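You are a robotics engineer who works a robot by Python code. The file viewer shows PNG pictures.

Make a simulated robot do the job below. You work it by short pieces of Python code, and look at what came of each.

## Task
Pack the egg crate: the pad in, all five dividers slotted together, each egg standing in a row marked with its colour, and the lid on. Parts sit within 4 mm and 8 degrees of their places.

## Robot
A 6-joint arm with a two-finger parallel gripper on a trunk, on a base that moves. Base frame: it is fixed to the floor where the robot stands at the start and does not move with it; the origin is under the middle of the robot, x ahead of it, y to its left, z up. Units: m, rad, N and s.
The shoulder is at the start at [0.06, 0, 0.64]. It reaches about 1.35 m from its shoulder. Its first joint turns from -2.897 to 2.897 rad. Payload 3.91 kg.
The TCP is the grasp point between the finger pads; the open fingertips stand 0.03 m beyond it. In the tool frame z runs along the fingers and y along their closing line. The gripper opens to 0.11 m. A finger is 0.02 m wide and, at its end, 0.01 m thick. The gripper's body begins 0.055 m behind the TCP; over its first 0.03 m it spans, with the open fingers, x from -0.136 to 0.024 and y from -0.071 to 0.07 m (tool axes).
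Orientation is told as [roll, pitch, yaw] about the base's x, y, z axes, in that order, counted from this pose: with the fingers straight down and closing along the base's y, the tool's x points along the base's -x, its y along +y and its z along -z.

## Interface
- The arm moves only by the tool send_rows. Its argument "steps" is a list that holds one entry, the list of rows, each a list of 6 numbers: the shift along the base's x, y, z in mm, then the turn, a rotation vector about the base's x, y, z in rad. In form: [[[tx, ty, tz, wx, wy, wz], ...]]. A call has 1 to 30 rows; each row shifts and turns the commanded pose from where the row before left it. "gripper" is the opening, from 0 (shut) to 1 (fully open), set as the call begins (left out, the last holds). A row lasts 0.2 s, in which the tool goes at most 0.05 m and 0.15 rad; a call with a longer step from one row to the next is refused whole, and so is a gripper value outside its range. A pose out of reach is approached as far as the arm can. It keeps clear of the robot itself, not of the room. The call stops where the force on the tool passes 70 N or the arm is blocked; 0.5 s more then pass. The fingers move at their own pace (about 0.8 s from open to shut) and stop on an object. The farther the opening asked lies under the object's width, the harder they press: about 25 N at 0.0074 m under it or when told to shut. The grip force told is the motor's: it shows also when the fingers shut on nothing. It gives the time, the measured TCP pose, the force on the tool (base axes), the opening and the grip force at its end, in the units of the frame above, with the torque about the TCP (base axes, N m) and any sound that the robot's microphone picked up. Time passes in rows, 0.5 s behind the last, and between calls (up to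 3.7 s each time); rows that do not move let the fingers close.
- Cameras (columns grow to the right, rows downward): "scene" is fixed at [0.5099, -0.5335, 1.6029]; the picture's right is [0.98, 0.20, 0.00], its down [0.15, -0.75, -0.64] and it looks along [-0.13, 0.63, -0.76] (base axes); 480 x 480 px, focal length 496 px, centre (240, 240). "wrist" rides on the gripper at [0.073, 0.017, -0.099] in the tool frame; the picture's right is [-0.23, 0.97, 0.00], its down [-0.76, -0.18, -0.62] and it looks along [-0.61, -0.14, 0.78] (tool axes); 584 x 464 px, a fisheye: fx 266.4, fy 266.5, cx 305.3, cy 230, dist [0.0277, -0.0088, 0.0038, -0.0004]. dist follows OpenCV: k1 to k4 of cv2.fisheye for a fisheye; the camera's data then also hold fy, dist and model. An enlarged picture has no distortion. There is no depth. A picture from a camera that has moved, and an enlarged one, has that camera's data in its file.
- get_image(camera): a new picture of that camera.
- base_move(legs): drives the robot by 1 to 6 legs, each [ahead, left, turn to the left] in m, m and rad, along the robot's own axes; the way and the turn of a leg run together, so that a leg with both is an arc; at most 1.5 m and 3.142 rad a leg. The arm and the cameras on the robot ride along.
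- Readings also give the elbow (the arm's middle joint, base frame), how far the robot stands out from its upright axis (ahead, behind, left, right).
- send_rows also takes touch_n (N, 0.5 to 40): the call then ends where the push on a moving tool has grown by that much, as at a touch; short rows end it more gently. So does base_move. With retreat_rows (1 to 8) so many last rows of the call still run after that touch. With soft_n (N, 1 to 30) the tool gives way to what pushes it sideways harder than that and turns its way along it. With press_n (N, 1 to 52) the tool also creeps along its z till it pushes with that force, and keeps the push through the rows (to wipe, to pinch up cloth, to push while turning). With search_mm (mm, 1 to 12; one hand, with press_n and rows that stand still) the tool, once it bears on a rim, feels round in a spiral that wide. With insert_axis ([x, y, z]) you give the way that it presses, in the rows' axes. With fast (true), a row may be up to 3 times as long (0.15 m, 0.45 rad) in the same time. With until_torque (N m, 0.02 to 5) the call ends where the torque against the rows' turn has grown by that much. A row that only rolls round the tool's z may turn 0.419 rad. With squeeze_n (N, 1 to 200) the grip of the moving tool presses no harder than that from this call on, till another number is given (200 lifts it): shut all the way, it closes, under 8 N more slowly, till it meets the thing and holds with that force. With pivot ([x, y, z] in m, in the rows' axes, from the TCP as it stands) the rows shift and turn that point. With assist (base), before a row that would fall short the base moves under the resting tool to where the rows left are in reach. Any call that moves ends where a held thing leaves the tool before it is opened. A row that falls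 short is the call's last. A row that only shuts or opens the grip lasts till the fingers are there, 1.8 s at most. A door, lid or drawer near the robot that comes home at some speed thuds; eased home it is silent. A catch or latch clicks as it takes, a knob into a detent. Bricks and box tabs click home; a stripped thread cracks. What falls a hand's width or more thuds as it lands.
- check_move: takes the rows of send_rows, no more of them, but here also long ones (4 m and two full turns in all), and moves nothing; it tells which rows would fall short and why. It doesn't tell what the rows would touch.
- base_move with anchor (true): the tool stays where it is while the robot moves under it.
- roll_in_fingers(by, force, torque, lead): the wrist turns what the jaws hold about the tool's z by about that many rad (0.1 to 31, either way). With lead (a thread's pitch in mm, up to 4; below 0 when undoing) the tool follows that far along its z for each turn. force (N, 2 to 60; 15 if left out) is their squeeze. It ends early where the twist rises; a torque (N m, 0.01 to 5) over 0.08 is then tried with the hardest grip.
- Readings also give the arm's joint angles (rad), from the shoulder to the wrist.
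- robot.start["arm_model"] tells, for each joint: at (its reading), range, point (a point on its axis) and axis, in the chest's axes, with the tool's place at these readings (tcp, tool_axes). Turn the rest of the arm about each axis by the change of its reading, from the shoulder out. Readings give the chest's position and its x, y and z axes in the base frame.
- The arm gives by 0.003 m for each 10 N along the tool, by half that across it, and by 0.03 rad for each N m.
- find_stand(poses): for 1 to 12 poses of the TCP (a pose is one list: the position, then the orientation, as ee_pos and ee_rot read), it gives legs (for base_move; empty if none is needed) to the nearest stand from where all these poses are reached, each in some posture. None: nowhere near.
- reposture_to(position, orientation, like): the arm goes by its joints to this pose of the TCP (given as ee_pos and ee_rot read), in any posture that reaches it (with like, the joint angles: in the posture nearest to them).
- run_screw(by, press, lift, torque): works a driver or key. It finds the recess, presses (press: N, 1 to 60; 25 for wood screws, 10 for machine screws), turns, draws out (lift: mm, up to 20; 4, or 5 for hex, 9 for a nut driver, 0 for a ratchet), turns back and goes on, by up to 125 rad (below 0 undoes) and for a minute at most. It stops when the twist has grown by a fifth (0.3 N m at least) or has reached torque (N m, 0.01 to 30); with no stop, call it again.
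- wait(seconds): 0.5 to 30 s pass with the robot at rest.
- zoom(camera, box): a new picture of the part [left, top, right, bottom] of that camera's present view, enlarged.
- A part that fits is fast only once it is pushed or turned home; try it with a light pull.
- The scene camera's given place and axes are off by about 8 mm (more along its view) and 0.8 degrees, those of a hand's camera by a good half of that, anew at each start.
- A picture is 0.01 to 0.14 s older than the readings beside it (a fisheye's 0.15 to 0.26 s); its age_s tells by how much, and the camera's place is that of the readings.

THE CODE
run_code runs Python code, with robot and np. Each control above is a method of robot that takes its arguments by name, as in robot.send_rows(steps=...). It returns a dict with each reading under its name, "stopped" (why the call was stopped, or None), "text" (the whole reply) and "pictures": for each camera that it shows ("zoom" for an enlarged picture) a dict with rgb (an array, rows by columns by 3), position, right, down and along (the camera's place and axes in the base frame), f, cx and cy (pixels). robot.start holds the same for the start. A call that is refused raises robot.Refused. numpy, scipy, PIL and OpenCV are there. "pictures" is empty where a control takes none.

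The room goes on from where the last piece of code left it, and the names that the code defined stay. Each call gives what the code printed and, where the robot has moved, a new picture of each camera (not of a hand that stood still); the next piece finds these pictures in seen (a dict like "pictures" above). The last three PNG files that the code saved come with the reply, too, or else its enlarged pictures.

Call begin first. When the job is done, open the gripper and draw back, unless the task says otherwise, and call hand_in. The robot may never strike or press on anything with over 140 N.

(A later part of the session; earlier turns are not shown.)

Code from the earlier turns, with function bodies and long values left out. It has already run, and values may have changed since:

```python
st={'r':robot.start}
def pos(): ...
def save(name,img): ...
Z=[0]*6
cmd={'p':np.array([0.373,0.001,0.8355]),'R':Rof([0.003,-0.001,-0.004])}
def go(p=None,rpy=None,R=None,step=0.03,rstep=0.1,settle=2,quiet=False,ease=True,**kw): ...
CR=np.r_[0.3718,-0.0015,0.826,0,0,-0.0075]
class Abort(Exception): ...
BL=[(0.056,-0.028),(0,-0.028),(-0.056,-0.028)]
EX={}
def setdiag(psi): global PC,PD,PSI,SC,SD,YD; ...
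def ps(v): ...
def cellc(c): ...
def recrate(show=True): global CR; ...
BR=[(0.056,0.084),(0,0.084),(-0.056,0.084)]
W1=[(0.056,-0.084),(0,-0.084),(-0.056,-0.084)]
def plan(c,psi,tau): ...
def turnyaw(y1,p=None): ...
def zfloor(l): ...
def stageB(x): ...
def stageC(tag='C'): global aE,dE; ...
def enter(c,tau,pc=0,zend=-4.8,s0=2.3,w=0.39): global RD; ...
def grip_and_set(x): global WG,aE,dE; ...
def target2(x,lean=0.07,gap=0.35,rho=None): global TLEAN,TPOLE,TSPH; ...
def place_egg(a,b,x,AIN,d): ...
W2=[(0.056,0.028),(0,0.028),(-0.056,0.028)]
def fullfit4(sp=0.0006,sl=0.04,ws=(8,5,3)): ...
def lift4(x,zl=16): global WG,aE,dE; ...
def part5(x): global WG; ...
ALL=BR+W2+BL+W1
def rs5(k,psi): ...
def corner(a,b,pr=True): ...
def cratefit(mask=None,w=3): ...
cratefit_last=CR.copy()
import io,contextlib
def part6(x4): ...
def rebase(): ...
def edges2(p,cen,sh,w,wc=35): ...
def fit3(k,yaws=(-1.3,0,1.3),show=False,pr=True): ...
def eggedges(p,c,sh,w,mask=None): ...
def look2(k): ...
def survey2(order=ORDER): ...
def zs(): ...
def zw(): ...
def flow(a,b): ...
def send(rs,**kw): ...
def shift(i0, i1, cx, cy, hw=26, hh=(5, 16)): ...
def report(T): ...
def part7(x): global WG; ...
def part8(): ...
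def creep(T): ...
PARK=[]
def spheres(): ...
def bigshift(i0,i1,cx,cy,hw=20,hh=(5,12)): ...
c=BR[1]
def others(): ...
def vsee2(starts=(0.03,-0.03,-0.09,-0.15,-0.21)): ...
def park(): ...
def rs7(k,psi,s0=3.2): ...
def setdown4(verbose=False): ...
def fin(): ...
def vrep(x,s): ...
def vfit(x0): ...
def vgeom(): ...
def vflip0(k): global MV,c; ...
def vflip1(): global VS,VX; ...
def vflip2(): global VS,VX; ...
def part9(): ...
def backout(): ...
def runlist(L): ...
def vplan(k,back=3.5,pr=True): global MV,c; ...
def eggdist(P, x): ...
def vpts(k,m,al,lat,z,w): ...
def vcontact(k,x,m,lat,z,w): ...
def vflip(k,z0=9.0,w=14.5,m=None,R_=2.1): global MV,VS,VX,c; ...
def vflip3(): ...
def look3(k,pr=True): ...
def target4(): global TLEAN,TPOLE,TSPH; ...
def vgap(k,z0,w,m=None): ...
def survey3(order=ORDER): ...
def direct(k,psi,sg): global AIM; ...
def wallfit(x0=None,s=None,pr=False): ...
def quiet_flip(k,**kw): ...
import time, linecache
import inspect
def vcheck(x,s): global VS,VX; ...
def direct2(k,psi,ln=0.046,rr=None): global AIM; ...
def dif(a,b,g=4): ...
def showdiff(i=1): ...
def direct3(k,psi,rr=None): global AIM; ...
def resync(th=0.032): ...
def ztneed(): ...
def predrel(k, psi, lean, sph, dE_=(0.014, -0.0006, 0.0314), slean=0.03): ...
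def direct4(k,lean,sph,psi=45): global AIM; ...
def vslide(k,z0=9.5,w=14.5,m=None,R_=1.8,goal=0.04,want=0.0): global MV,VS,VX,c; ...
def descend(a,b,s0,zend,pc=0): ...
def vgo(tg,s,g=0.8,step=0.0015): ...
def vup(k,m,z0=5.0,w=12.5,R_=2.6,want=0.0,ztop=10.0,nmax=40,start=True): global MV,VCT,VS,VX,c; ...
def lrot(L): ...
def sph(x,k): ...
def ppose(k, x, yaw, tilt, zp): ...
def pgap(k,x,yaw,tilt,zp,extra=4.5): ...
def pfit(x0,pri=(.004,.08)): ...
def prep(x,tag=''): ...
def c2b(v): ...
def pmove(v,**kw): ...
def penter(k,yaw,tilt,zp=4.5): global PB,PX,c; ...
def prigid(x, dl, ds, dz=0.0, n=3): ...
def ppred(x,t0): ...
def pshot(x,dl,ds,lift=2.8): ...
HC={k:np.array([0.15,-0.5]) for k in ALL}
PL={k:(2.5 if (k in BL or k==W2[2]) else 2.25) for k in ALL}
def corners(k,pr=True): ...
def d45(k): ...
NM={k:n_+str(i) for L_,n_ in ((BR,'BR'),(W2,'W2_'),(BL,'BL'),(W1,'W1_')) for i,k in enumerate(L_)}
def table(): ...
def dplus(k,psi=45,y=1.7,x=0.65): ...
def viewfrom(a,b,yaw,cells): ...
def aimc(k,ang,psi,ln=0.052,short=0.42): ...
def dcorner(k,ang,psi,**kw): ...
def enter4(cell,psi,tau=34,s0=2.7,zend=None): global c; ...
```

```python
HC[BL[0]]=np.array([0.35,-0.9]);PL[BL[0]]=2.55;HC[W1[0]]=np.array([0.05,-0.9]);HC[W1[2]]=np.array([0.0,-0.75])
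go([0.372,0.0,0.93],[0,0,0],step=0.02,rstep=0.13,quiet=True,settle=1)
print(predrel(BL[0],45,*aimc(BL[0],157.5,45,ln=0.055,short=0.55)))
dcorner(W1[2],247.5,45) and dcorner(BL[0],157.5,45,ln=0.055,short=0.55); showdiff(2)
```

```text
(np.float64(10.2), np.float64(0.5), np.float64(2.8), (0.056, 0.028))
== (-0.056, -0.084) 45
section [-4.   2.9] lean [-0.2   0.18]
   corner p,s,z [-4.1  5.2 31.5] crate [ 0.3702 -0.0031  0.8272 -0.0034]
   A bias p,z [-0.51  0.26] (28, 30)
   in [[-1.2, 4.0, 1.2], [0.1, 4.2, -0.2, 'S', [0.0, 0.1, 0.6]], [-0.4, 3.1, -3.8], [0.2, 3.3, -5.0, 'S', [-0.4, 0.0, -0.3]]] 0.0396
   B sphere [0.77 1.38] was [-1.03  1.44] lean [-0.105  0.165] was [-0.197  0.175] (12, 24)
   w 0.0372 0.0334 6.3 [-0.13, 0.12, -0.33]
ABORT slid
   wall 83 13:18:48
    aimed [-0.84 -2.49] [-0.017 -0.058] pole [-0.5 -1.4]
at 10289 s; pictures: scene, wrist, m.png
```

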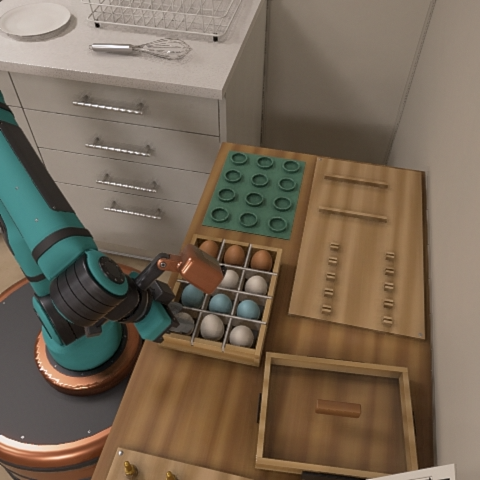

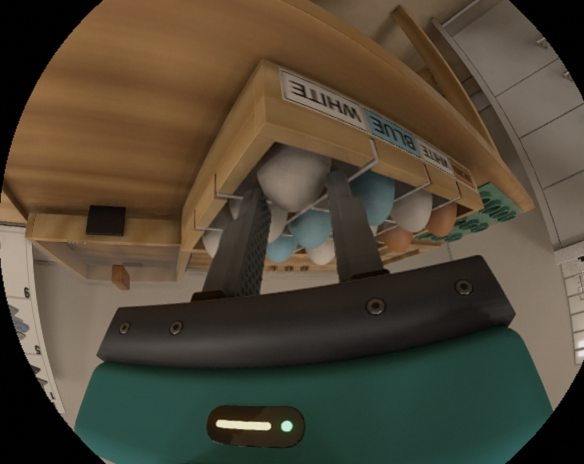

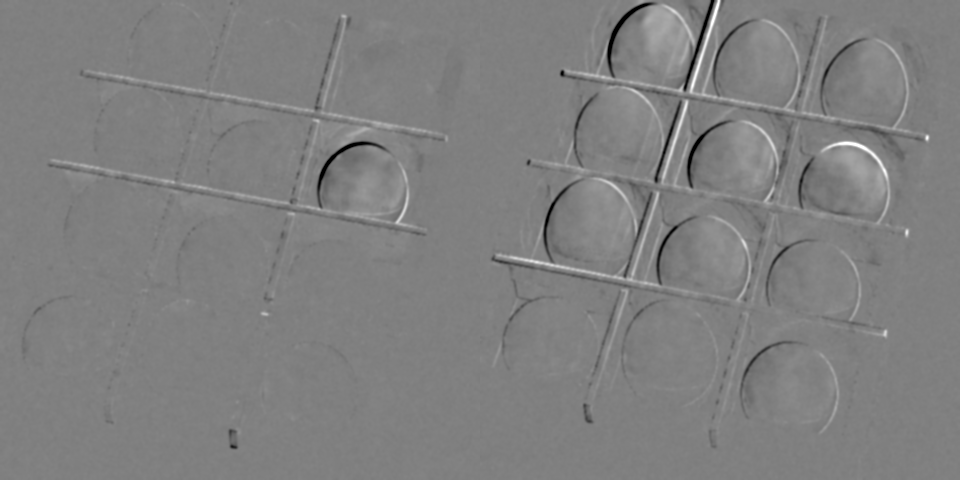

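```python
backout();showdiff();print(np.round(sph(EX[c],c),1))
go([0.372,0.0,0.93],[0,0,0],step=0.02,rstep=0.13,quiet=True,settle=1)
for p_ in (45,135,-45): print(p_,plan(W1[2],np.radians(p_),np.radians(34)))
```

```text
(-0.056, -0.084) off [-0.6 -2.8] 2.8 lean [ 0.019 -0.262] deg 15.0 (was 15.4 ) dil 0.5 dz [ 0.3 -1.3] inl 139 143
   creep px [-0.7, -0.5, -0.4, -0.4, 0.6, -0.1, -0.4, 0.6, 1.4, -0.3, 1.8, 0.6] median -0.2 crate [-2.  -0.4]
[-1.  -0.3]
45 (array([-2.5,  2.4]), array([-0.2 ,  0.17]), array([-1.2,  9.9]), (0, -0.084), 'every row is in reach')
135 (array([2.4, 2.5]), array([0.17, 0.2 ]), array([-1.2,  7.7]), (0, -0.084), 'every row is in reach')
-45 (array([-2.4, -2.5]), array([-0.17, -0.2 ]), array([-1.2,  6.2]), (0, -0.084), 'every row is in reach')
at 10307 s; pictures: scene, wrist, m.png
```

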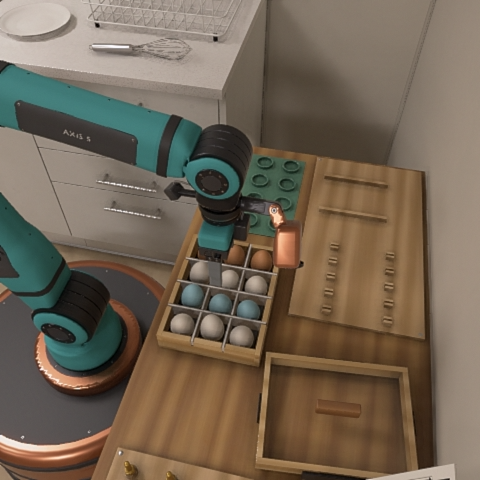

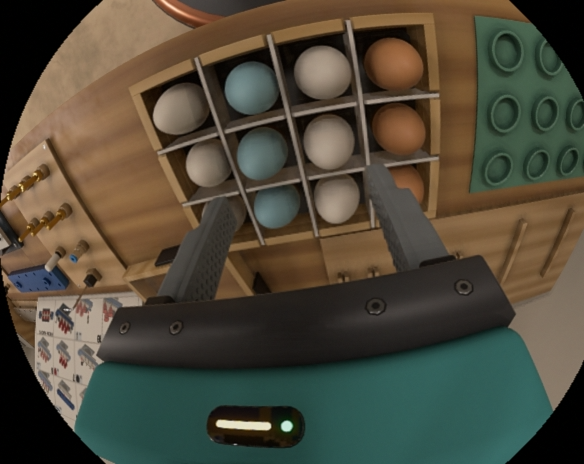

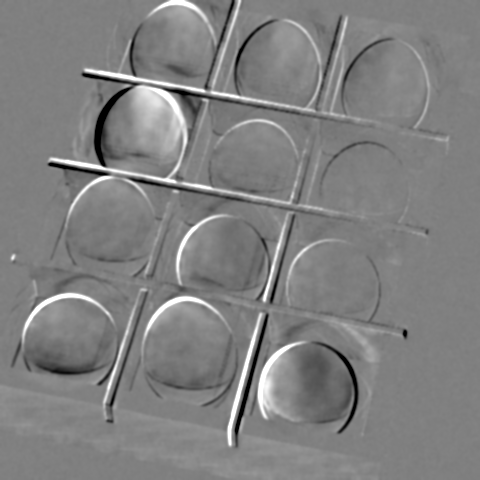

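```python
recrate() if False else None
survey3(); table(); print(CR,cratefit_last)
```

```text
8.4 -> (0.056, 0.084) off [1.2 3.4] 3.6 lean [0.079 0.136] deg 9.0 (was 8.9 ) dil 0.4 dz [ 0.1  0.5 -1.2] inl 213 215
 5.9 -> (0, 0.084) off [1.7 4. ] 4.4 lean [0.073 0.107] deg 7.4 (was 7.4 ) dil 0.5 dz [ 0.1 -1.  -0.3] inl 207 215
 6.9 -> (-0.056, 0.084) off [3.2 4.7] 5.7 lean [0.111 0.159] deg 11.1 (was 10.9 ) dil 0.5 dz [ 0.2 -0.4 -2. ] inl 204 214
 8.9 -> (0.056, 0.028) off [ 2.6 -2.8] 3.8 lean [ 0.086 -0.146] deg 9.7 (was 9.9 ) dil 0.1 dz [-0.7  0.8 -0.2] inl 208 214
10.6 -> (0, 0.028) off [ 3.7 -1.2] 3.9 lean [ 0.166 -0.084] deg 10.6 (was 10.8 ) dil 0.3 dz [ 0.4 -0.4 -0.5] inl 210 214
 6.0 -> (-0.056, 0.028) off [2.3 5. ] 5.5 lean [0.072 0.178] deg 11.0 (was 10.2 ) dil 0.4 dz [ 2.2 -1.  -3.2] inl 201 206
12.6 -> (0.056, -0.028) off [-1.8 -4.4] 4.8 lean [-0.1   -0.191] deg 12.4 (was 12.5 ) dil 0.2 dz [-0.1 -0.1 -0.4] inl 196 208
 8.2 -> (0, -0.028) off [ 1.5 -3.1] 3.4 lean [ 0.037 -0.12 ] deg 7.2 (was 7.5 ) dil 0.3 dz [ 0.4  0.2 -0.2] inl 207 212
 9.1 -> (-0.056, -0.028) off [1.3 4.8] 5.0 lean [0.03  0.202] deg 11.7 (was 11.4 ) dil -0.1 dz [ 0.6  0.7 -1.3] inl 203 207
 8.9 -> (0.056, -0.084) off [-2.  -4.4] 4.8 lean [-0.031 -0.181] deg 10.5 (was 10.8 ) dil 0.1 dz [ 0.9 -0.7  0. ] inl 203 210
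 6.8 -> (0, -0.084) off [-2.4  4.1] 4.8 lean [-0.11   0.138] deg 10.1 (was 10.0 ) dil 0.3 dz [-0.   0.7 -0.5] inl 194 206
15.0 -> (-0.056, -0.084) off [-0.7 -2.9] 3.0 lean [ 0.021 -0.265] deg 15.3 (was 15.3 ) dil -0.4 dz [-0.3  1.4 -0.3] inl 213 215
spheres [[0.8, 1.2], [1.4, 2.4], [2.6, 2.7], [1.9, -2.0], [2.2, -0.9], [1.8, 2.8], [-0.7, -3.2], [1.1, -2.4], [1.0, 2.4], [-1.8, -3.3], [-1.5, 2.1], [-1.1, -0.4]]
poles [[-0.6, -1.2], [0.1, 0.4], [0.6, -0.1], [0.4, 0.6], [-0.8, 0.6], [0.5, -0.4], [1.1, 0.3], [0.5, -0.2], [0.5, -1.3], [-1.3, -0.0], [0.5, -0.4], [-1.5, 4.4]]
BR0    9.0 deg 3.6 mm dir   60 sph [0.8 1.2] pole [-0.6 -1.2] [(-45, [3.1, 1.8]), (-135, [-1.8, 3.1])]
BR1    7.4 deg 4.4 mm dir   56 sph [1.4 2.4] pole [0.1 0.4] [(-45, [4.3, 1.3]), (-135, [-1.3, 4.3])]
BR2   11.1 deg 5.7 mm dir   55 sph [2.6 2.7] pole [ 0.6 -0.1] [(-45, [6.6, 0.4]), (-135, [-0.4, 6.6])]
W2_0   9.7 deg 3.8 mm dir  -59 sph [ 1.9 -2. ] pole [0.4 0.6] [(45, [-4.2, 0.8]), (135, [0.8, 4.2])]
W2_1  10.6 deg 3.9 mm dir  -27 sph [ 2.2 -0.9] pole [-0.8  0.6] [(135, [-2.0, 4.3]), (-135, [4.3, 2.0])]
W2_2  11.0 deg 5.5 mm dir   68 sph [1.8 2.8] pole [ 0.5 -0.4] [(-45, [6.4, 1.8]), (-135, [-1.8, 6.4])]
BL0   12.4 deg 4.8 mm dir -118 sph [-0.7 -3.2] pole [1.1 0.3] [(45, [-1.8, 5.8]), (135, [5.8, 1.8])]
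BL1    7.2 deg 3.4 mm dir  -73 sph [ 1.1 -2.4] pole [ 0.5 -0.2] [(45, [-3.8, 1.4]), (135, [1.4, 3.8])]
BL2   11.7 deg 5.0 mm dir   82 sph [1.  2.4] pole [ 0.5 -1.3] [(-45, [5.6, 2.7]), (-135, [-2.7, 5.6])]
W1_0  10.5 deg 4.8 mm dir -100 sph [-1.8 -3.3] pole [-1.3 -0. ] [(45, [-1.4, 5.3]), (135, [5.3, 1.4])]
W1_1  10.1 deg 4.8 mm dir  128 sph [-1.5  2.1] pole [ 0.5 -0.4] [(-45, [1.7, 5.9]), (-135, [-5.9, 1.7])]
W1_2  15.3 deg 3.0 mm dir  -86 sph [-1.1 -0.4] pole [-1.5  4.4] [(45, [-2.5, 2.6]), (135, [2.6, 2.5])]
[ 0.3704 -0.0032  0.826   0.      0.     -0.0043] [ 0.3701 -0.0024  0.826  -0.0059  0.     -0.0063]
at 10383 s; pictures: scene, wrist, m.png
```

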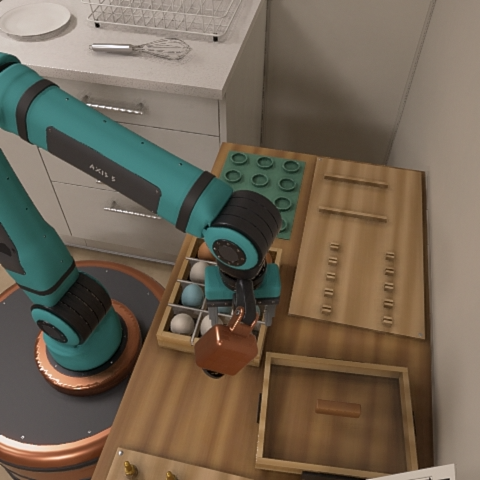

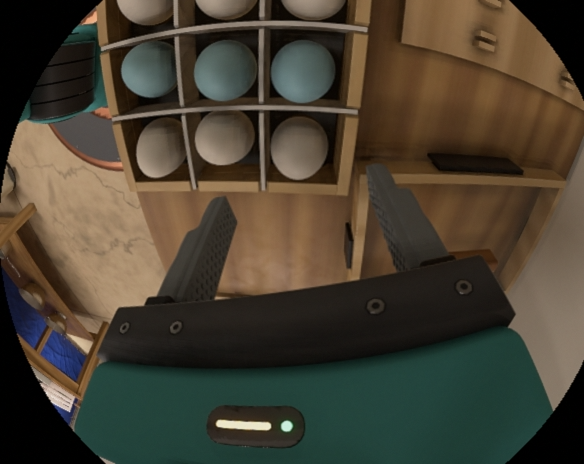

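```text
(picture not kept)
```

```python
def flipsafe(k,**kw):
    x=EX[k];m=-x[6:]/np.linalg.norm(x[6:]);g=vgap(k,9,14.5)
    if g[1]<1.2: kw.update(z0=10.5,w=13.5)
    V_=HC[k]@m+PL[k]
    ok=quiet_flip(k,R_=V_+0.3,**kw)
    if not ok and pos()[2]<0.885: rebase();vflip3()
    print('    ',NM[k],'%.1f deg'%np.degrees(np.hypot(*EX[k][6:])),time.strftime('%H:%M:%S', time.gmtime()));return ok
for k in ALL:
    HC[k]=np.array([0.15+5.5*k[1],-0.35-5.5*k[0]])
for k in (W1[1],W2[1],BL[2],W2[2],BR[2],BL[0],W1[0],W2[0]): print(NM[k],vgap(k,9,14.5),vgap(k,10.5,13.5),[(o[0],o[1],o[2]) for o in corners(k,False) if o[1]<7.5])
flipsafe(W1[1]); flipsafe(BL[2]); showdiff(2)
```

```text
W1_1 (-27.6, 1.0) (-26.7, 2.2) [(np.float64(22.5), 5.6, 11), (np.float64(67.5), 7.4, 20), (np.float64(292.5), 7.3, -20), (np.float64(337.5), 5.5, -10)]
W2_1 (-27.5, 1.3) (-26.6, 3.0) [(np.float64(157.5), 3.7, 26)]
BL2 (-27.7, 5.7) (-27.2, 7.0) [(np.float64(247.5), 6.4, -28), (np.float64(292.5), 4.4, 0), (np.float64(337.5), 6.4, 28)]
W2_2 (-28.4, 2.8) (-27.6, 4.5) [(np.float64(292.5), 7.2, 0)]
BR2 (-28.9, 11.6) (-28.2, 12.7) []
BL0 (-28.8, 2.5) (-28.1, 4.2) [(np.float64(22.5), 4.5, -16), (np.float64(67.5), 5.2, 26)]
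W1_0 (-28.4, 25.3) (-27.9, 26.1) [(np.float64(112.5), 5.6, -22), (np.float64(157.5), 4.7, 8), (np.float64(202.5), 6.9, 26)]
W2_0 (-27.4, 5.5) (-26.7, 7.0) [(np.float64(67.5), 3.4, -23)]
== (0, -0.084) m [ 0.62 -0.78] pole 0.6 0.2 contact -26.7 gap 2.2
   touch [-0.2, 0.6, -0.1]
   V [-19.2  -0.8  11.4] sphere [ 1.1 -1.6] lean [ 0.001 -0.053] pole [ 1.1 -0.7] (57, 63) [-0.1 -0.1 -0.1]
   pushed 2.2
   V [-17.8   0.9  11.4] sphere [ 2.3 -2.9] lean [ 0.095 -0.097] pole [ 0.6 -1.1] (54, 57) [ 0.1 -0.  -0.4]
(0, -0.084) off [-0.8 -4.2] 4.2 lean [-0.052 -0.187] deg 11.1 (was 11.3 ) dil 0.3 dz [ 0.5 -0. ] inl 137 140
   sphere [-0.4 -2.7] pole [0.5 0.6]
   creep px [0.1, -7.0, 0.0, 0.0, -0.1, 0.1, -0.0, -0.0, 0.1, 0.1, 0.0, -0.0] median 0.0 crate [0. 0.]
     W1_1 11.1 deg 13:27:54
== (-0.056, -0.028) m [-0.15 -0.99] pole 1.2 0.7 contact -27.7 gap 5.7
   V [-17.    0.9  11.9] sphere [0.9 0.7] lean [-0.041  0.003] pole [1.7 0.7] (64, 67) [ 0.  -0.1  0.2]
   pushed 3.8
   V [-12.1   0.3  12.1] sphere [3.  0.5] lean [0.085 0.006] pole [1.5 0.4] (52, 54) [0.1 0.  0.2]
(-0.056, -0.028) off [ 0.  -2.9] 2.9 lean [-0.011 -0.074] deg 4.3 (was 4.7 ) dil 0.4 dz [ 0.3 -1.2] inl 134 140
   sphere [ 0.2 -2.4] pole [ 0.4 -1.1]
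   creep px [0.1, 0.1, 0.0, 0.0, -0.0, 0.1, -0.0, 0.0, 1.4, 0.1, 0.1, -0.1] median 0.05 crate [0. 0.]
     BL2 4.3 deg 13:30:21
at 10472 s; pictures: scene, wrist, m.png
```

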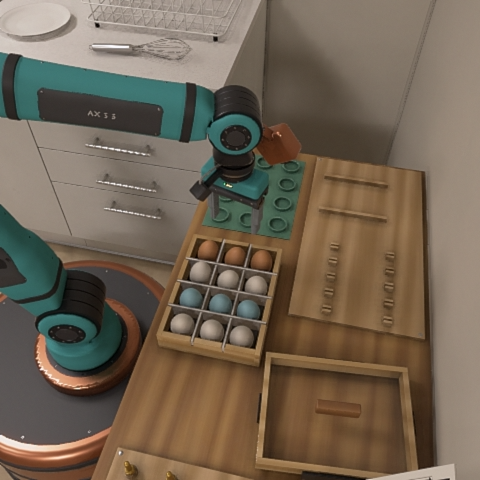

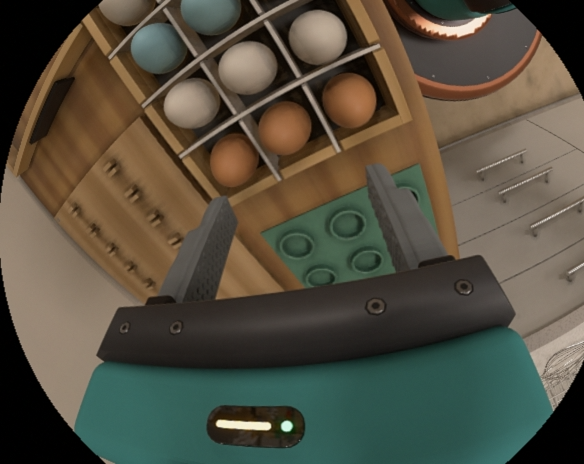

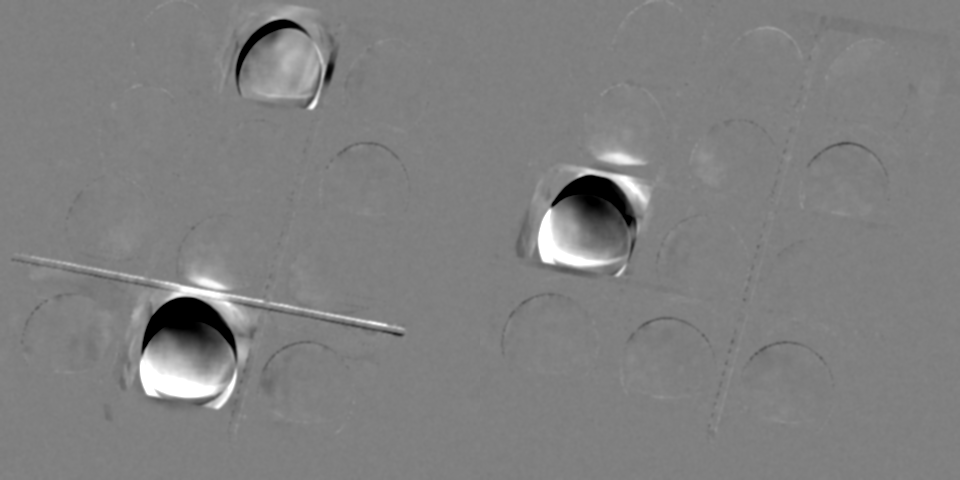

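```python
flipsafe(W2[2]); flipsafe(BR[2]); showdiff(2)
```

```text
== (-0.056, 0.028) m [-0.38 -0.93] pole 0.2 0.6 contact -28.4 gap 2.8
   V [-20.7   0.3  10.1] sphere [0.5 0.2] lean [-0.06   0.006] pole [1.6 0.1] (68, 71) [ 0.   0.1 -0.3]
   pushed 4.6
   V [-16.9   0.9  11.3] sphere [2.9 1.4] lean [0.075 0.067] pole [1.6 0.2] (59, 62) [ 0.2 -0.1  0. ]
(-0.056, 0.028) off [ 0.9 -2.9] 3.0 lean [ 0.026 -0.089] deg 5.3 (was 5.6 ) dil 0.8 dz [-0.8 -2.7] inl 136 143
   sphere [ 0.9 -2.3] pole [ 0.4 -0.7]
   creep px [0.1, 0.0, 0.0, 0.0, -0.0, 1.1, -0.0, -0.0, 0.1, 0.1, 0.1, -0.1] median 0.0 crate [0. 0.]
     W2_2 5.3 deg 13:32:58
== (-0.056, 0.084) m [-0.57 -0.82] pole -0.2 0.5 contact -28.9 gap 11.6
   V [-20.9   0.7  10.9] sphere [-0.1  0.5] lean [-0.073  0.008] pole [1.2 0.3] (66, 70) [0.2 0.3 0. ]
   pushed 5.1
   V [-14.9   0.1  12.2] sphere [2.4 0.1] lean [ 0.069 -0.032] pole [1.2 0.7] (56, 59) [ 0.2  0.1 -0.1]
(-0.056, 0.084) off [-1.7 -1.7] 2.4 lean [-0.058 -0.038] deg 4.0 (was 4.1 ) dil 0.3 dz [-0.7 -1. ] inl 139 140
   sphere [-0.6 -1.6] pole [ 0.4 -0.9]
   creep px [0.1, 0.0, -5.7, 0.0, -0.0, -0.0, -0.0, -0.0, 2.5, 0.1, 0.1, -0.2] median 0.0 crate [0. 0.]
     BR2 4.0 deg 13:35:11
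at 10556 s; pictures: scene, wrist, m.png
```

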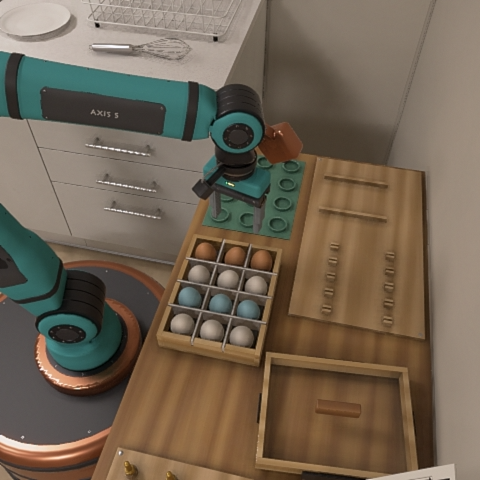

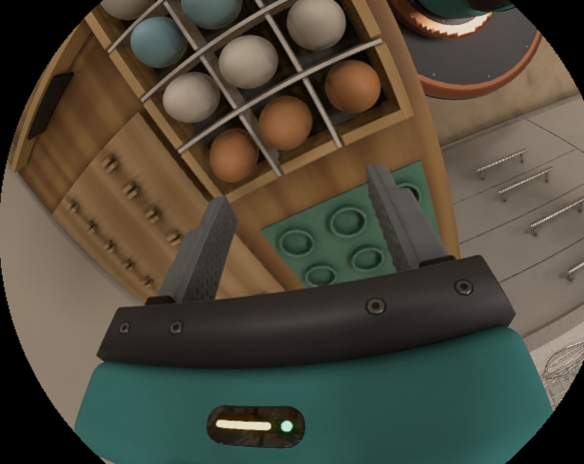

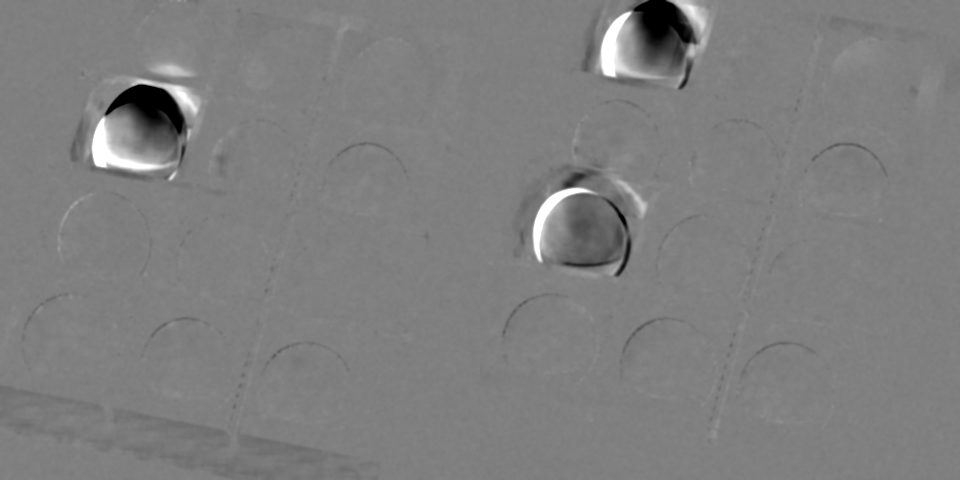

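```python
HC[BL[0]]=np.array([0.3,-0.7]);PL[BL[0]]=2.5;HC[W1[0]]=np.array([-0.45,-0.8]);HC[W1[1]]=np.array([-0.4,-0.3]);PL[W1[1]]=2.35;HC[W1[2]]=np.array([-0.4,0.05])
src=inspect.getsource(descend).replace("(r['stopped'] and q[2]<zend+1.2) or q[2]<zend+0.6 or ns>=3","(r['stopped'] and q[2]<zend+0.8) or q[2]<zend+0.5 or ns>=4")
linecache.cache['desc_src']=(len(src),None,src.splitlines(True),'desc_src');exec(compile(src,'desc_src','exec'),globals())
def enter4(cell,psi,tau=34,s0=2.7,zend=None):
    global c
    c=cell;setdiag(psi);target4();x=EX[c];sec=ps(x[:2]+0.005*x[6:]-cellc(c))*1000
    print('section',np.round(sec,1),'lean',np.round(ps(x[6:]),2))
    turnyaw(psi);big=np.hypot(*x[6:])>0.2
    q=enter(c,np.radians(tau),pc=sec[0]*0.8,s0=s0+(0.2 if big else 0),zend=-6.3 if big else -6.0,w=0.386)
    if q[2]>(-5.45 if big else -5.1): raise Abort('shallow')
dcorner(BL[0],247.5,45) and dcorner(W1[0],247.5,45); showdiff(2)
```

```text
== (0.056, -0.028) 45
section [-1.8  5.8] lean [-0.06  0.21]
   corner p,s,z [-0.8  2.6 29.9] crate [ 0.3701 -0.0039  0.8277 -0.0039]
   A bias p,z [-0.52 -0.43] (31, 31)
   in [[-0.6, 3.0, 1.3], [-0.8, 3.2, -1.0], [-0.3, 3.2, -5.4], [-0.8, 3.5, -6.7]] 0.0399
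   B sphere [-0.65  2.92] was [-1.78  2.72] lean [0.001 0.209] was [-0.064  0.206] (26, 31)
   w 0.037 0.037 6.2 [0.04, 0.34, -0.45]
   full: shift p,s,z [0.14 0.12 0.26] lean change p,s [-0.015  0.022] inl 66 72
   full: shift p,s,z [0.   0.07 0.03] lean change p,s [-0.     0.001] inl 66 72
   zt 4.9 gap 3.8 tries 11 off xy [0.07 0.35] z 5.0 lean [-0.015 -0.054]
(0.056, -0.028) off [-1.  -4.7] 4.8 lean [-0.022 -0.142] deg 8.2 (was 8.4 ) dil 0.3 dz [ 0.3 -0.4] inl 126 134
   sphere [-0.7 -3.9] pole [-0.3 -1.4]
   creep px [0.0, -0.0, 0.0, 0.0, -0.0, 0.0, 0.0, -0.0, 0.0, 0.1, 0.1, -0.1] median 0.0 crate [0. 0.]
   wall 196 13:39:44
    aimed [-0.62 -2.64] [-0.017 -0.058] pole [-0.3 -1.6]
== (0.056, -0.084) 45
section [-1.4  5.3] lean [-0.11  0.15]
   corner p,s,z [-1.5  5.1 31. ] crate [ 0.3713 -0.0035  0.8277 -0.0081]
   A bias p,z [-0.56 -0.69] (30, 31)
   in [[-0.1, 2.9, 0.1], [0.2, 3.1, -1.4], [0.6, 3.7, -5.6, 'S', [0.3, 0.5, 0.7]]] 0.0428
   B sphere [0.17 1.95] was [-1.01  3.62] lean [-0.041  0.134] was [-0.105  0.15 ] (18, 28)
   w 0.0373 0.0368 5.8 [0.06, -0.08, -0.43]
   full: shift p,s,z [ 0.76  1.59 -0.34] lean change p,s [-0.028  0.078] inl 60 71
   full: shift p,s,z [0.07 0.12 0.09] lean change p,s [ 0.002 -0.003] inl 60 71
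   zt 3.5 gap 1.7 tries 12 off xy [-0.07  0.1 ] z 3.3 lean [-0.019 -0.057]
(0.056, -0.084) off [-1.5 -4.4] 4.7 lean [-0.024 -0.118] deg 6.9 (was 7.0 ) dil 0.5 dz [-1.2 -0.6] inl 135 141
   sphere [-1.5 -4. ] pole [-1.  -1.8]
   creep px [-0.1, -0.1, -0.1, -0.0, -0.1, -0.1, -0.2, -0.2, -0.1, 0.0, -0.0, -0.2] median -0.1 crate [ 0.  -0.1]
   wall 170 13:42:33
    aimed [-1.33 -2.64] [-0.017 -0.058] pole [-1.  -1.6]
at 10672 s; pictures: scene, wrist, m.png
```

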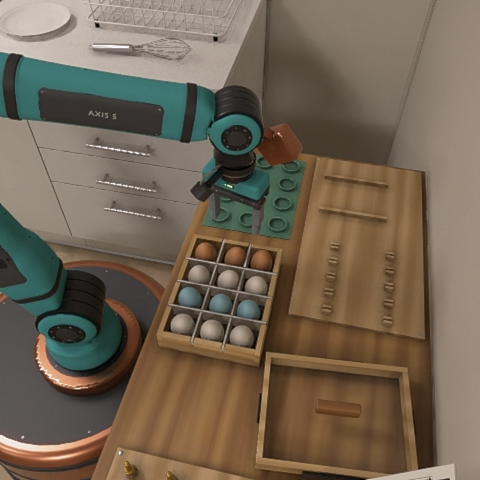

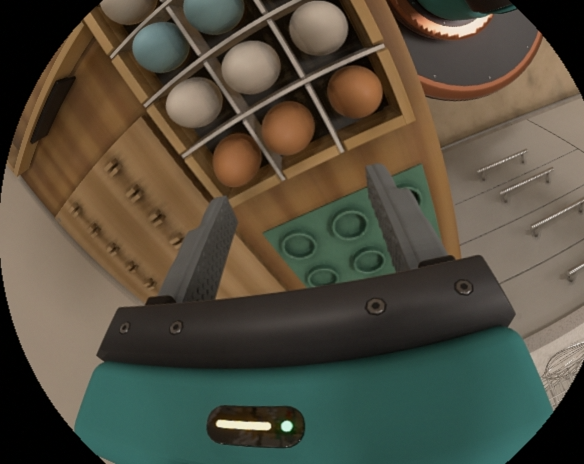

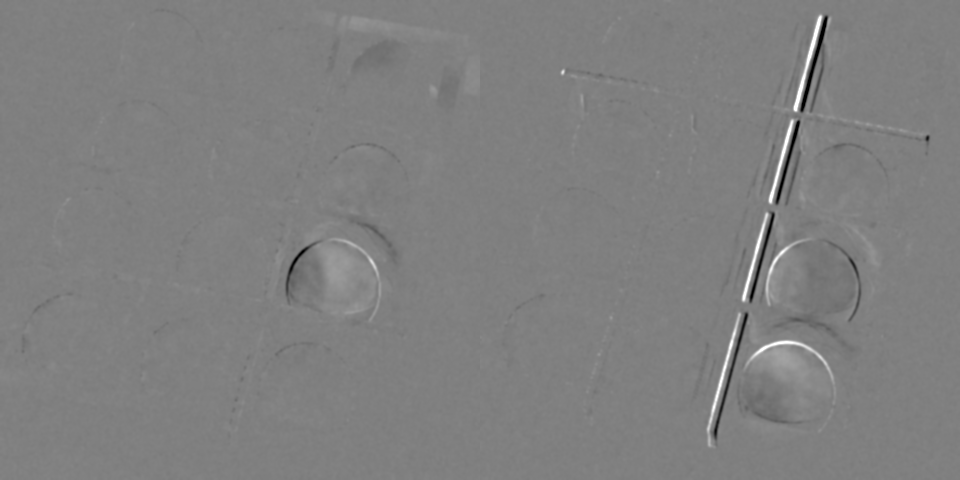

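```python
look2(W1[1]); dcorner(W1[1],247.5,45,short=0.2); look2(W1[2]); print(np.round(sph(EX[W1[2]],W1[2]),1),plan(W1[2],np.radians(45),np.radians(34))); showdiff(1)
```

```text
(0, -0.084) off [-0.6 -4.3] 4.4 lean [-0.044 -0.208] deg 12.2 (was 12.4 ) dil 0.6 dz [-0.  -0.5] inl 139 142
== (0, -0.084) 45
section [-2.8  3.9] lean [-0.12  0.18]
   corner p,s,z [-1.5  7.4 29.8] crate [ 0.3708 -0.0032  0.8266 -0.0031]
   A bias p,z [-0.33  0.77] (27, 30)
   in [[-1.0, 3.0, 0.5], [-0.3, 4.3, -2.8], [-0.7, 4.0, -3.2], [-0.6, 3.0, -5.0], [-0.6, 3.2, -5.8]] 0.04
   B sphere [-0.2   1.78] was [-1.68  2.1 ] lean [-0.03   0.155] was [-0.116  0.178] (10, 25)
   w 0.0378 0.0378 6.9 [-0.07, -0.25, -0.79]
   full: shift p,s,z [ 0.46  2.   -0.28] lean change p,s [-0.058  0.069] inl 64 72
   full: shift p,s,z [0.04 0.09 0.05] lean change p,s [ 0.001 -0.   ] inl 64 71
ABORT not settled
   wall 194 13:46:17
    aimed [-1.35 -2.29] [-0.017 -0.058] pole [-1.  -1.3]
(-0.056, -0.084) off [-0.3 -2.9] 2.9 lean [ 0.048 -0.283] deg 16.4 (was 16.6 ) dil 0.6 dz [-0.2 -1.3] inl 142 143
[-1.  -0.2] (array([-3. ,  2.2]), array([-0.23,  0.17]), array([-1.2,  7.5]), (0, -0.084), 'every row is in reach')
at 10738 s; pictures: scene, wrist, m.png
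```

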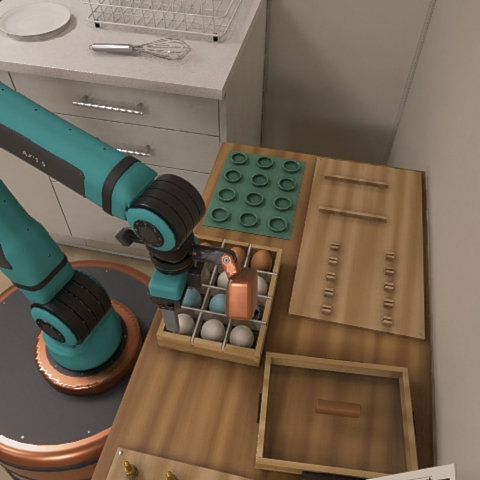

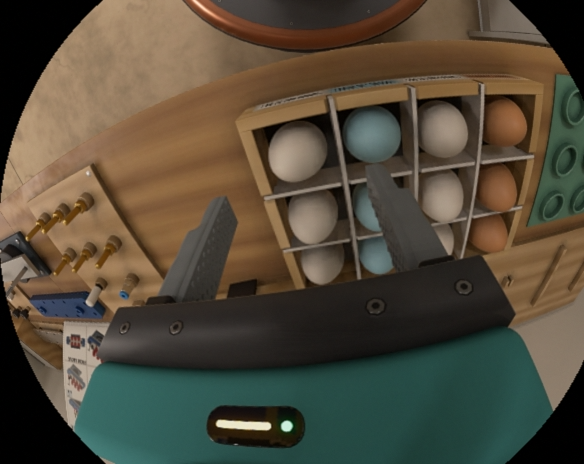

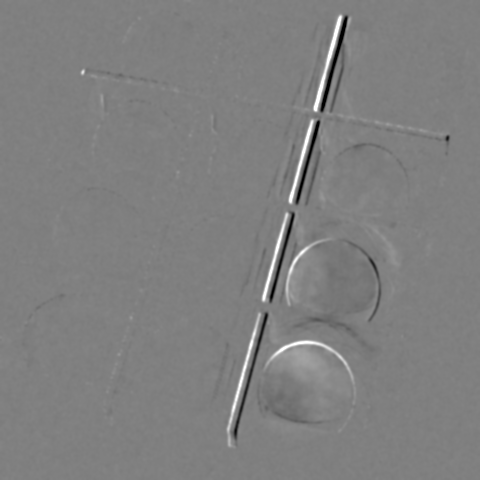

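```python
park();a_=np.dstack([dif(PARK[-2],PARK[-1])]*3)
go([0.372,0.0,0.93],[0,0,0],step=0.02,rstep=0.13,quiet=True,settle=1)
look2(W1[1]); print(np.round(sph(EX[W1[1]],W1[1]),1)); cratefit(); wallfit(pr=True); print(cratefit_last)
save('m',np.hstack([a_,PARK[-1]]))
```

```text
creep px [0.1, 0.0, 0.0, 0.0, -0.0, 0.1, -0.0, -0.0, 0.0, 0.1, -0.9, -0.1] median 0.0 crate [0. 0.]
(0, -0.084) off [ 1.5 -3.1] 3.4 lean [ 0.116 -0.102] deg 8.8 (was 9.2 ) dil 0.5 dz [ 0.3 -0.1] inl 144 144
[ 0.1 -2.6]
walls [-0.   -0.77 -0.58] [ 0.0094  0.0053 -0.0048] div [ 1.28  0.98  0.8  -0.06  0.17] inl 248 257 639 660
[ 0.3693 -0.0027  0.8262 -0.0007  0.005  -0.005 ]
at 10752 s; pictures: scene, wrist, m.png
```

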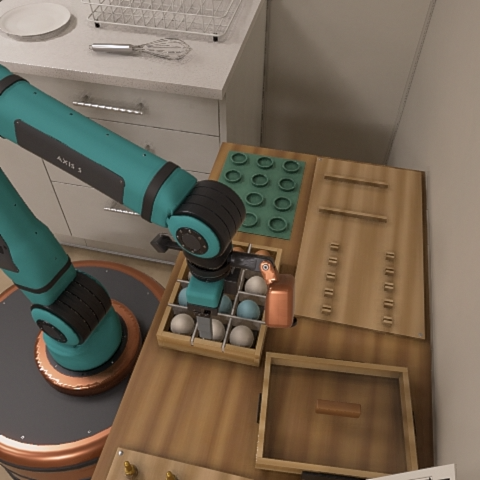

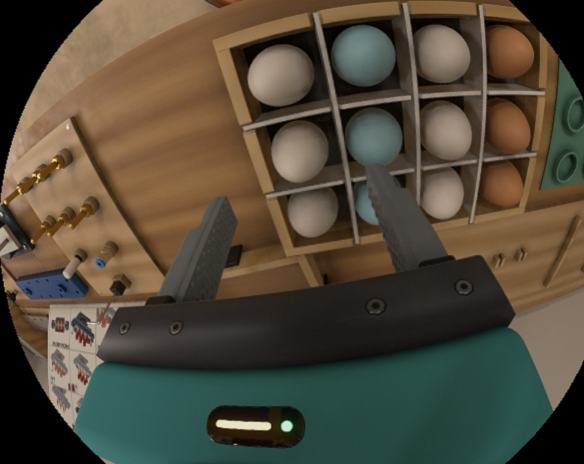

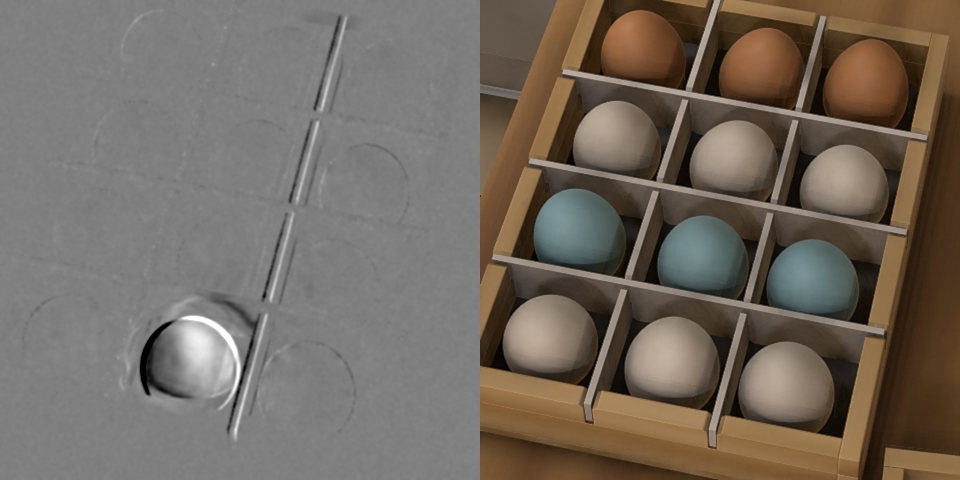

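```python
src=''.join(linecache.cache['sd4_src'][2]).replace("(0.26 if i<14 else 0.36 if i<22 else 0.5) and abs(u[1])<(0.28 if i<10 else 0.4)","(0.35 if i<8 else 0.6) and abs(u[1])<(0.35 if i<8 else 0.6)").replace("range(30)","range(18)").replace("else: raise Abort('not settled')","else: print('   not settled, releasing')")
linecache.cache['sd4b_src']=(len(src),None,src.splitlines(True),'sd4b_src');exec(compile(src,'sd4b_src','exec'),globals())
ok=dcorner(W1[2],247.5,45,ln=0.056)
```

```text
== (-0.056, -0.084) 45
section [-3.   2.2] lean [-0.23  0.17]
   corner p,s,z [-2.5  7.7 29.2] crate [ 0.3707 -0.0033  0.8259 -0.004 ]
   A bias p,z [-0.59  0.01] (28, 30)
   in [[-1.2, 3.1, 2.2], [-0.4, 3.5, -2.0], [-0.6, 4.1, -4.2], [0.7, 3.7, -5.1], [0.6, 3.6, -6.5]] 0.0399
   B sphere [ 1.98 -0.01] was [0.54 0.88] lean [-0.145  0.116] was [-0.234  0.166] (9, 26)
   w 0.0387 0.0353 5.9 [-0.03, 0.0, 0.46]
ABORT slid
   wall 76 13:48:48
    aimed [-1.24 -1.69] [-0.019 -0.061] pole [-0.9 -0.6]
at 10771 s; pictures: scene, wrist, 14123_zoom.png, 14140_zoom.png
```

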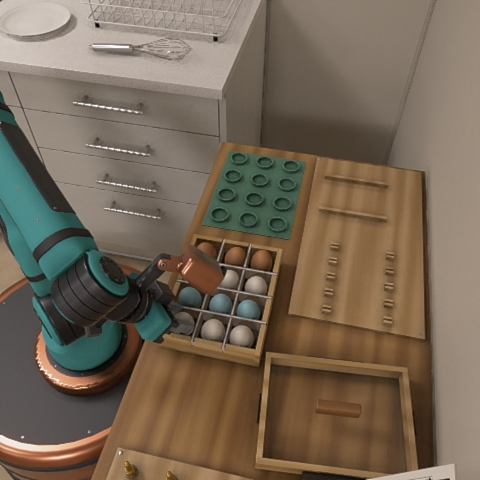

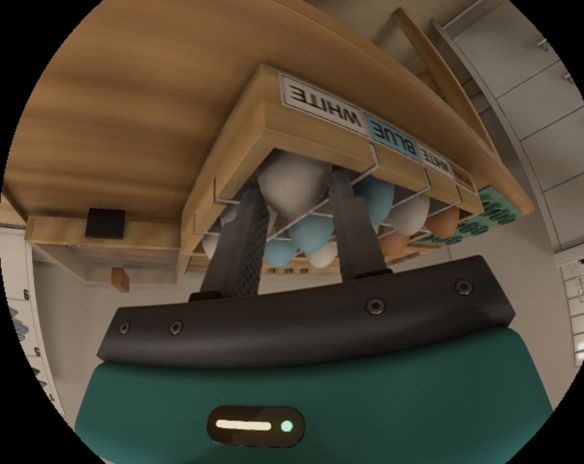

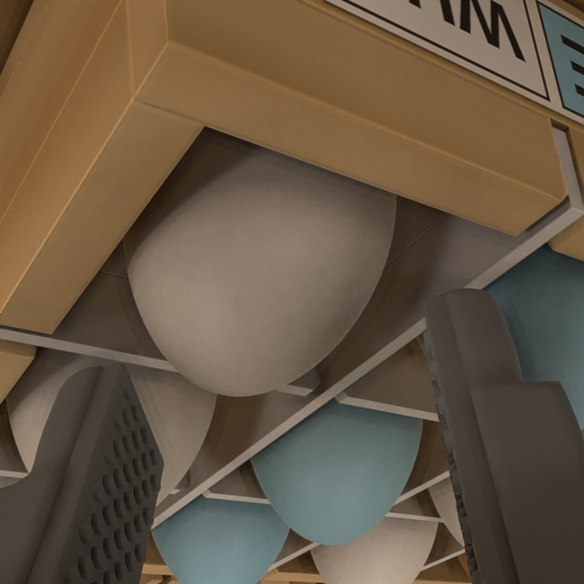

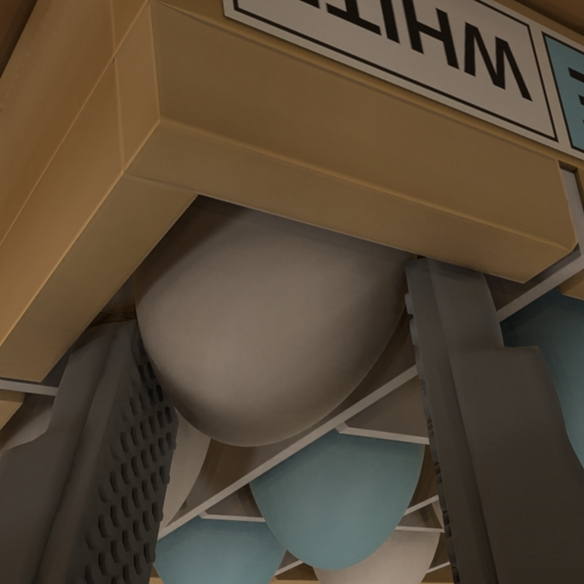

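```python
backout();showdiff();print(np.round(sph(EX[c],c),1),np.round(sph(EX[c],c)-18*EX[c][6:],1))
go([0.372,0.0,0.93],[0,0,0],step=0.02,rstep=0.13,quiet=True,settle=1)
for p_ in (45,135): print(p_,plan(W1[2],np.radians(p_),np.radians(34)))
```

```text
(-0.056, -0.084) off [ 0.2 -2.4] 2.4 lean [ 0.067 -0.288] deg 17.0 (was 17.1 ) dil 0.6 dz [-0.2 -1.3] inl 141 143
   creep px [0.1, 0.0, 0.0, 0.0, -0.0, 0.0, 0.0, -0.0, 0.0, 0.1, 0.1, -0.1] median 0.0 crate [0. 0.]
[-0.7  0.3] [-1.9  5.5]
45 (array([-3.1,  1.5]), array([-0.25,  0.16]), array([-1.2,  7.6]), (-0.056, -0.028), 'every row is in reach')
135 (array([1.5, 3.1]), array([0.16, 0.25]), array([-1.2,  7. ]), (-0.056, -0.028), 'every row is in reach')
at 10790 s; pictures: scene, wrist, m.png
```

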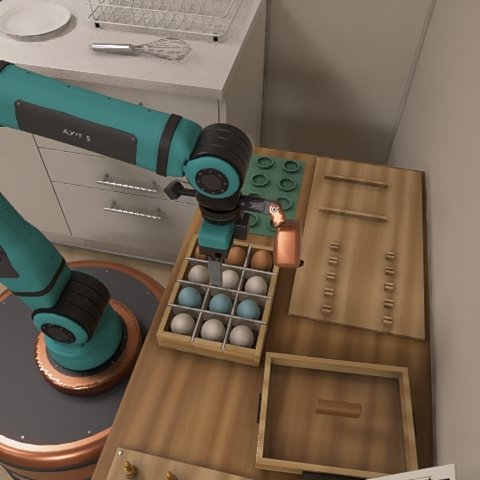

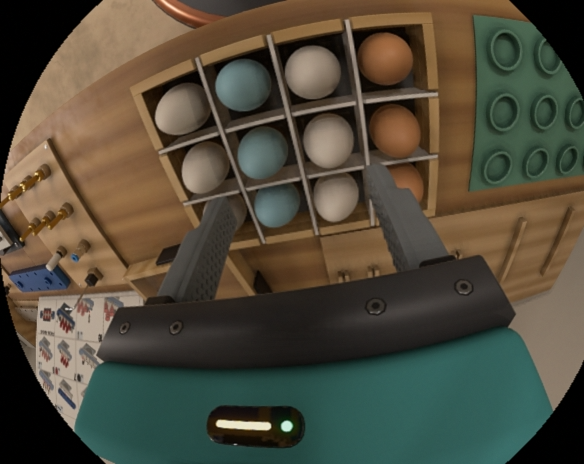

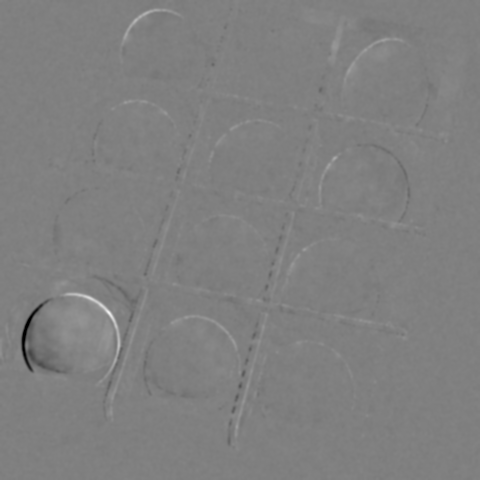

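```python
print(predrel(W1[2],135,*aimc(W1[2],292.5,135,ln=0.056)))
ok=dcorner(W1[2],292.5,135,ln=0.056)
```

```text
(np.float64(8.1), np.float64(0.3), np.float64(2.5), (-0.056, -0.028))
== (-0.056, -0.084) 135
section [1.5 3.1] lean [0.16 0.25]
   corner p,s,z [ 5.4  1.9 33.1] crate [ 0.3698 -0.002   0.827  -0.0012]
   A bias p,z [-0.37 -0.67] (23, 31)
   in [[0.8, 3.6, 1.9], [-0.4, 3.9, -1.0], [0.7, 3.9, -5.7, 'S', [-0.4, 0.4, 1.0]], [-0.2, 3.8, -6.6]] 0.0398
   B sphere [ 0.34 -1.17] was [ 0.27 -0.7 ] lean [0.158 0.248] was [0.156 0.252] (17, 29)
   w 0.0372 0.0372 6.4 [0.16, -0.26, -0.43]
   full: shift p,s,z [0.25 1.17 1.08] lean change p,s [-0.017  0.055] inl 67 71
   full: shift p,s,z [0.03 0.21 0.24] lean change p,s [0.    0.005] inl 67 71
   zt 7.2 gap 2.7 tries 9 off xy [-0.36 -0.  ] z 7.7 lean [ 0.032 -0.045]
(-0.056, -0.084) off [-3.2 -1.6] 3.6 lean [-0.119 -0.017] deg 6.9 (was 5.9 ) dil 0.5 dz [ 1.2 -0.9] inl 138 143
   sphere [-2.1 -1.8] pole [-0.  -1.5]
   creep px [0.0, 0.0, 0.0, 0.0, -0.0, 0.0, -0.0, -0.0, 0.0, 0.1, 0.1, 3.5] median 0.0 crate [0. 0.]
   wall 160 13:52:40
    aimed [ 0.19 -1.94] [ 0.033 -0.048] pole [-0.4 -1.1]
at 10846 s; pictures: scene, wrist, m.png
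```

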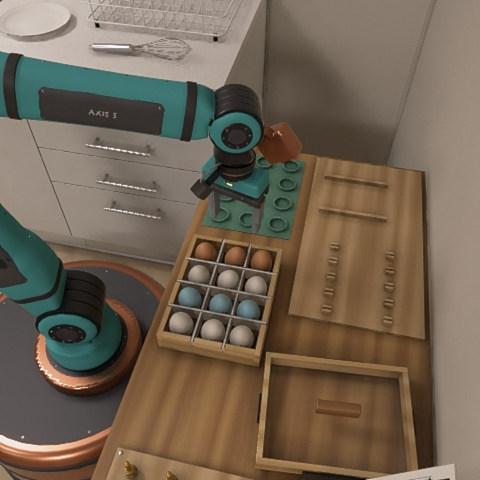

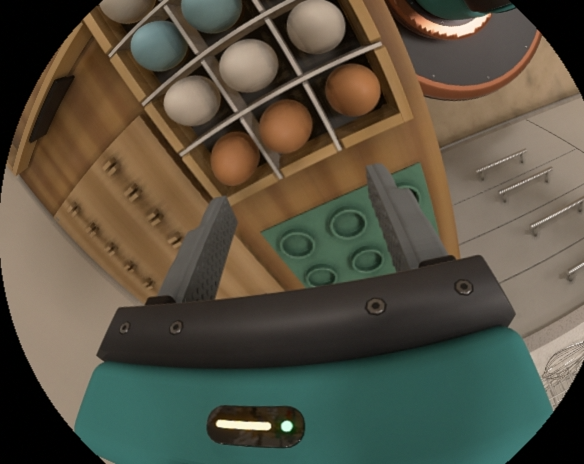

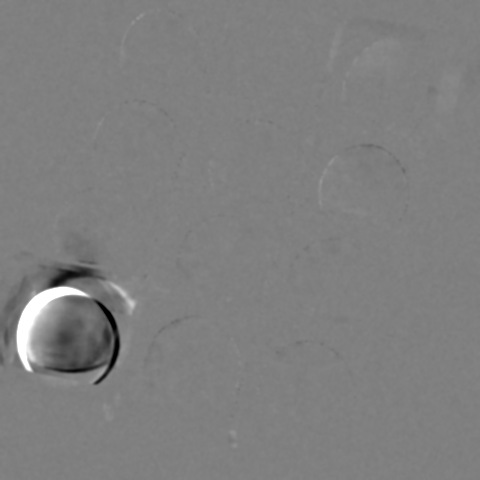

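```python
go([0.372,0.05,0.93],[0,0,0],step=0.02,rstep=0.13,quiet=True,settle=0)
with contextlib.redirect_stdout(io.StringIO()): survey3()
table()
for k in ALL:
    if np.hypot(*EX[k][6:])>0.16: print(NM[k],vgap(k,9,14.5),[(float(o[0]),o[1],o[2]) for o in corners(k,False) if o[1]<7.5])
```

```text
BR0   10.3 deg 3.9 mm dir   66 sph [0.7 1.3] pole [-0.6 -1.7] [(-45, [3.4, 2.3]), (-135, [-2.3, 3.4])]
BR1   10.6 deg 4.2 mm dir    1 sph [2.6 0.5] pole [-0.7  0.5] [(135, [-3.9, 3.1]), (-135, [3.1, 3.9])]
BR2    5.3 deg 2.8 mm dir -147 sph [-0.7 -1.8] pole [ 0.7 -0.9] [(45, [-0.7, 3.3]), (135, [3.3, 0.7])]
W2_0  13.4 deg 4.3 mm dir  -67 sph [ 1.6 -2.2] pole [-0.1  1.7] [(45, [-4.8, 1.8]), (135, [1.8, 4.8])]
W2_1  11.1 deg 3.7 mm dir  -31 sph [ 2.  -0.9] pole [-1.   0.9] [(135, [-1.7, 4.4]), (-135, [4.4, 1.7])]
W2_2   6.3 deg 3.2 mm dir  -74 sph [ 0.6 -2.3] pole [ 0.  -0.4] [(45, [-3.5, 1.6]), (135, [1.6, 3.5])]
BL0    9.6 deg 5.0 mm dir -108 sph [-1.2 -3.8] pole [-0.3 -0.9] [(45, [-2.0, 5.7]), (135, [5.7, 2.0])]
BL1    8.7 deg 3.6 mm dir  -68 sph [ 1.3 -2.2] pole [0.3 0.3] [(45, [-4.2, 1.2]), (135, [1.2, 4.2])]
BL2    8.6 deg 3.8 mm dir -156 sph [-1.7 -1.8] pole [ 0.7 -0.7] [(45, [0.7, 4.0]), (-45, [-4.0, 0.7])]
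W1_0   7.8 deg 4.8 mm dir -103 sph [-1.7 -3.8] pole [-1.2 -1.4] [(45, [-1.3, 5.0]), (135, [5.0, 1.3])]
W1_1   9.6 deg 3.4 mm dir  -39 sph [ 0.  -2.5] pole [-2.3 -0.6] [(45, [-3.7, 0.6]), (135, [0.6, 3.7])]
W1_2   7.8 deg 3.8 mm dir -160 sph [-2.1 -1.8] pole [ 0.2 -1. ] [(45, [1.2, 3.4]), (-45, [-3.4, 1.2])]
BR0 (-26.4, 32.3) []
BR1 (-27.6, 3.3) [(157.5, 3.0, 14)]
W2_0 (-28.6, 3.1) []
W2_1 (-27.5, 1.4) []
BL0 (-28.7, 3.3) [(157.5, 7.3, -10), (202.5, 6.7, 1)]
W1_1 (-26.2, 0.9) []
at 10924 s; pictures: scene, wrist, m.png
```

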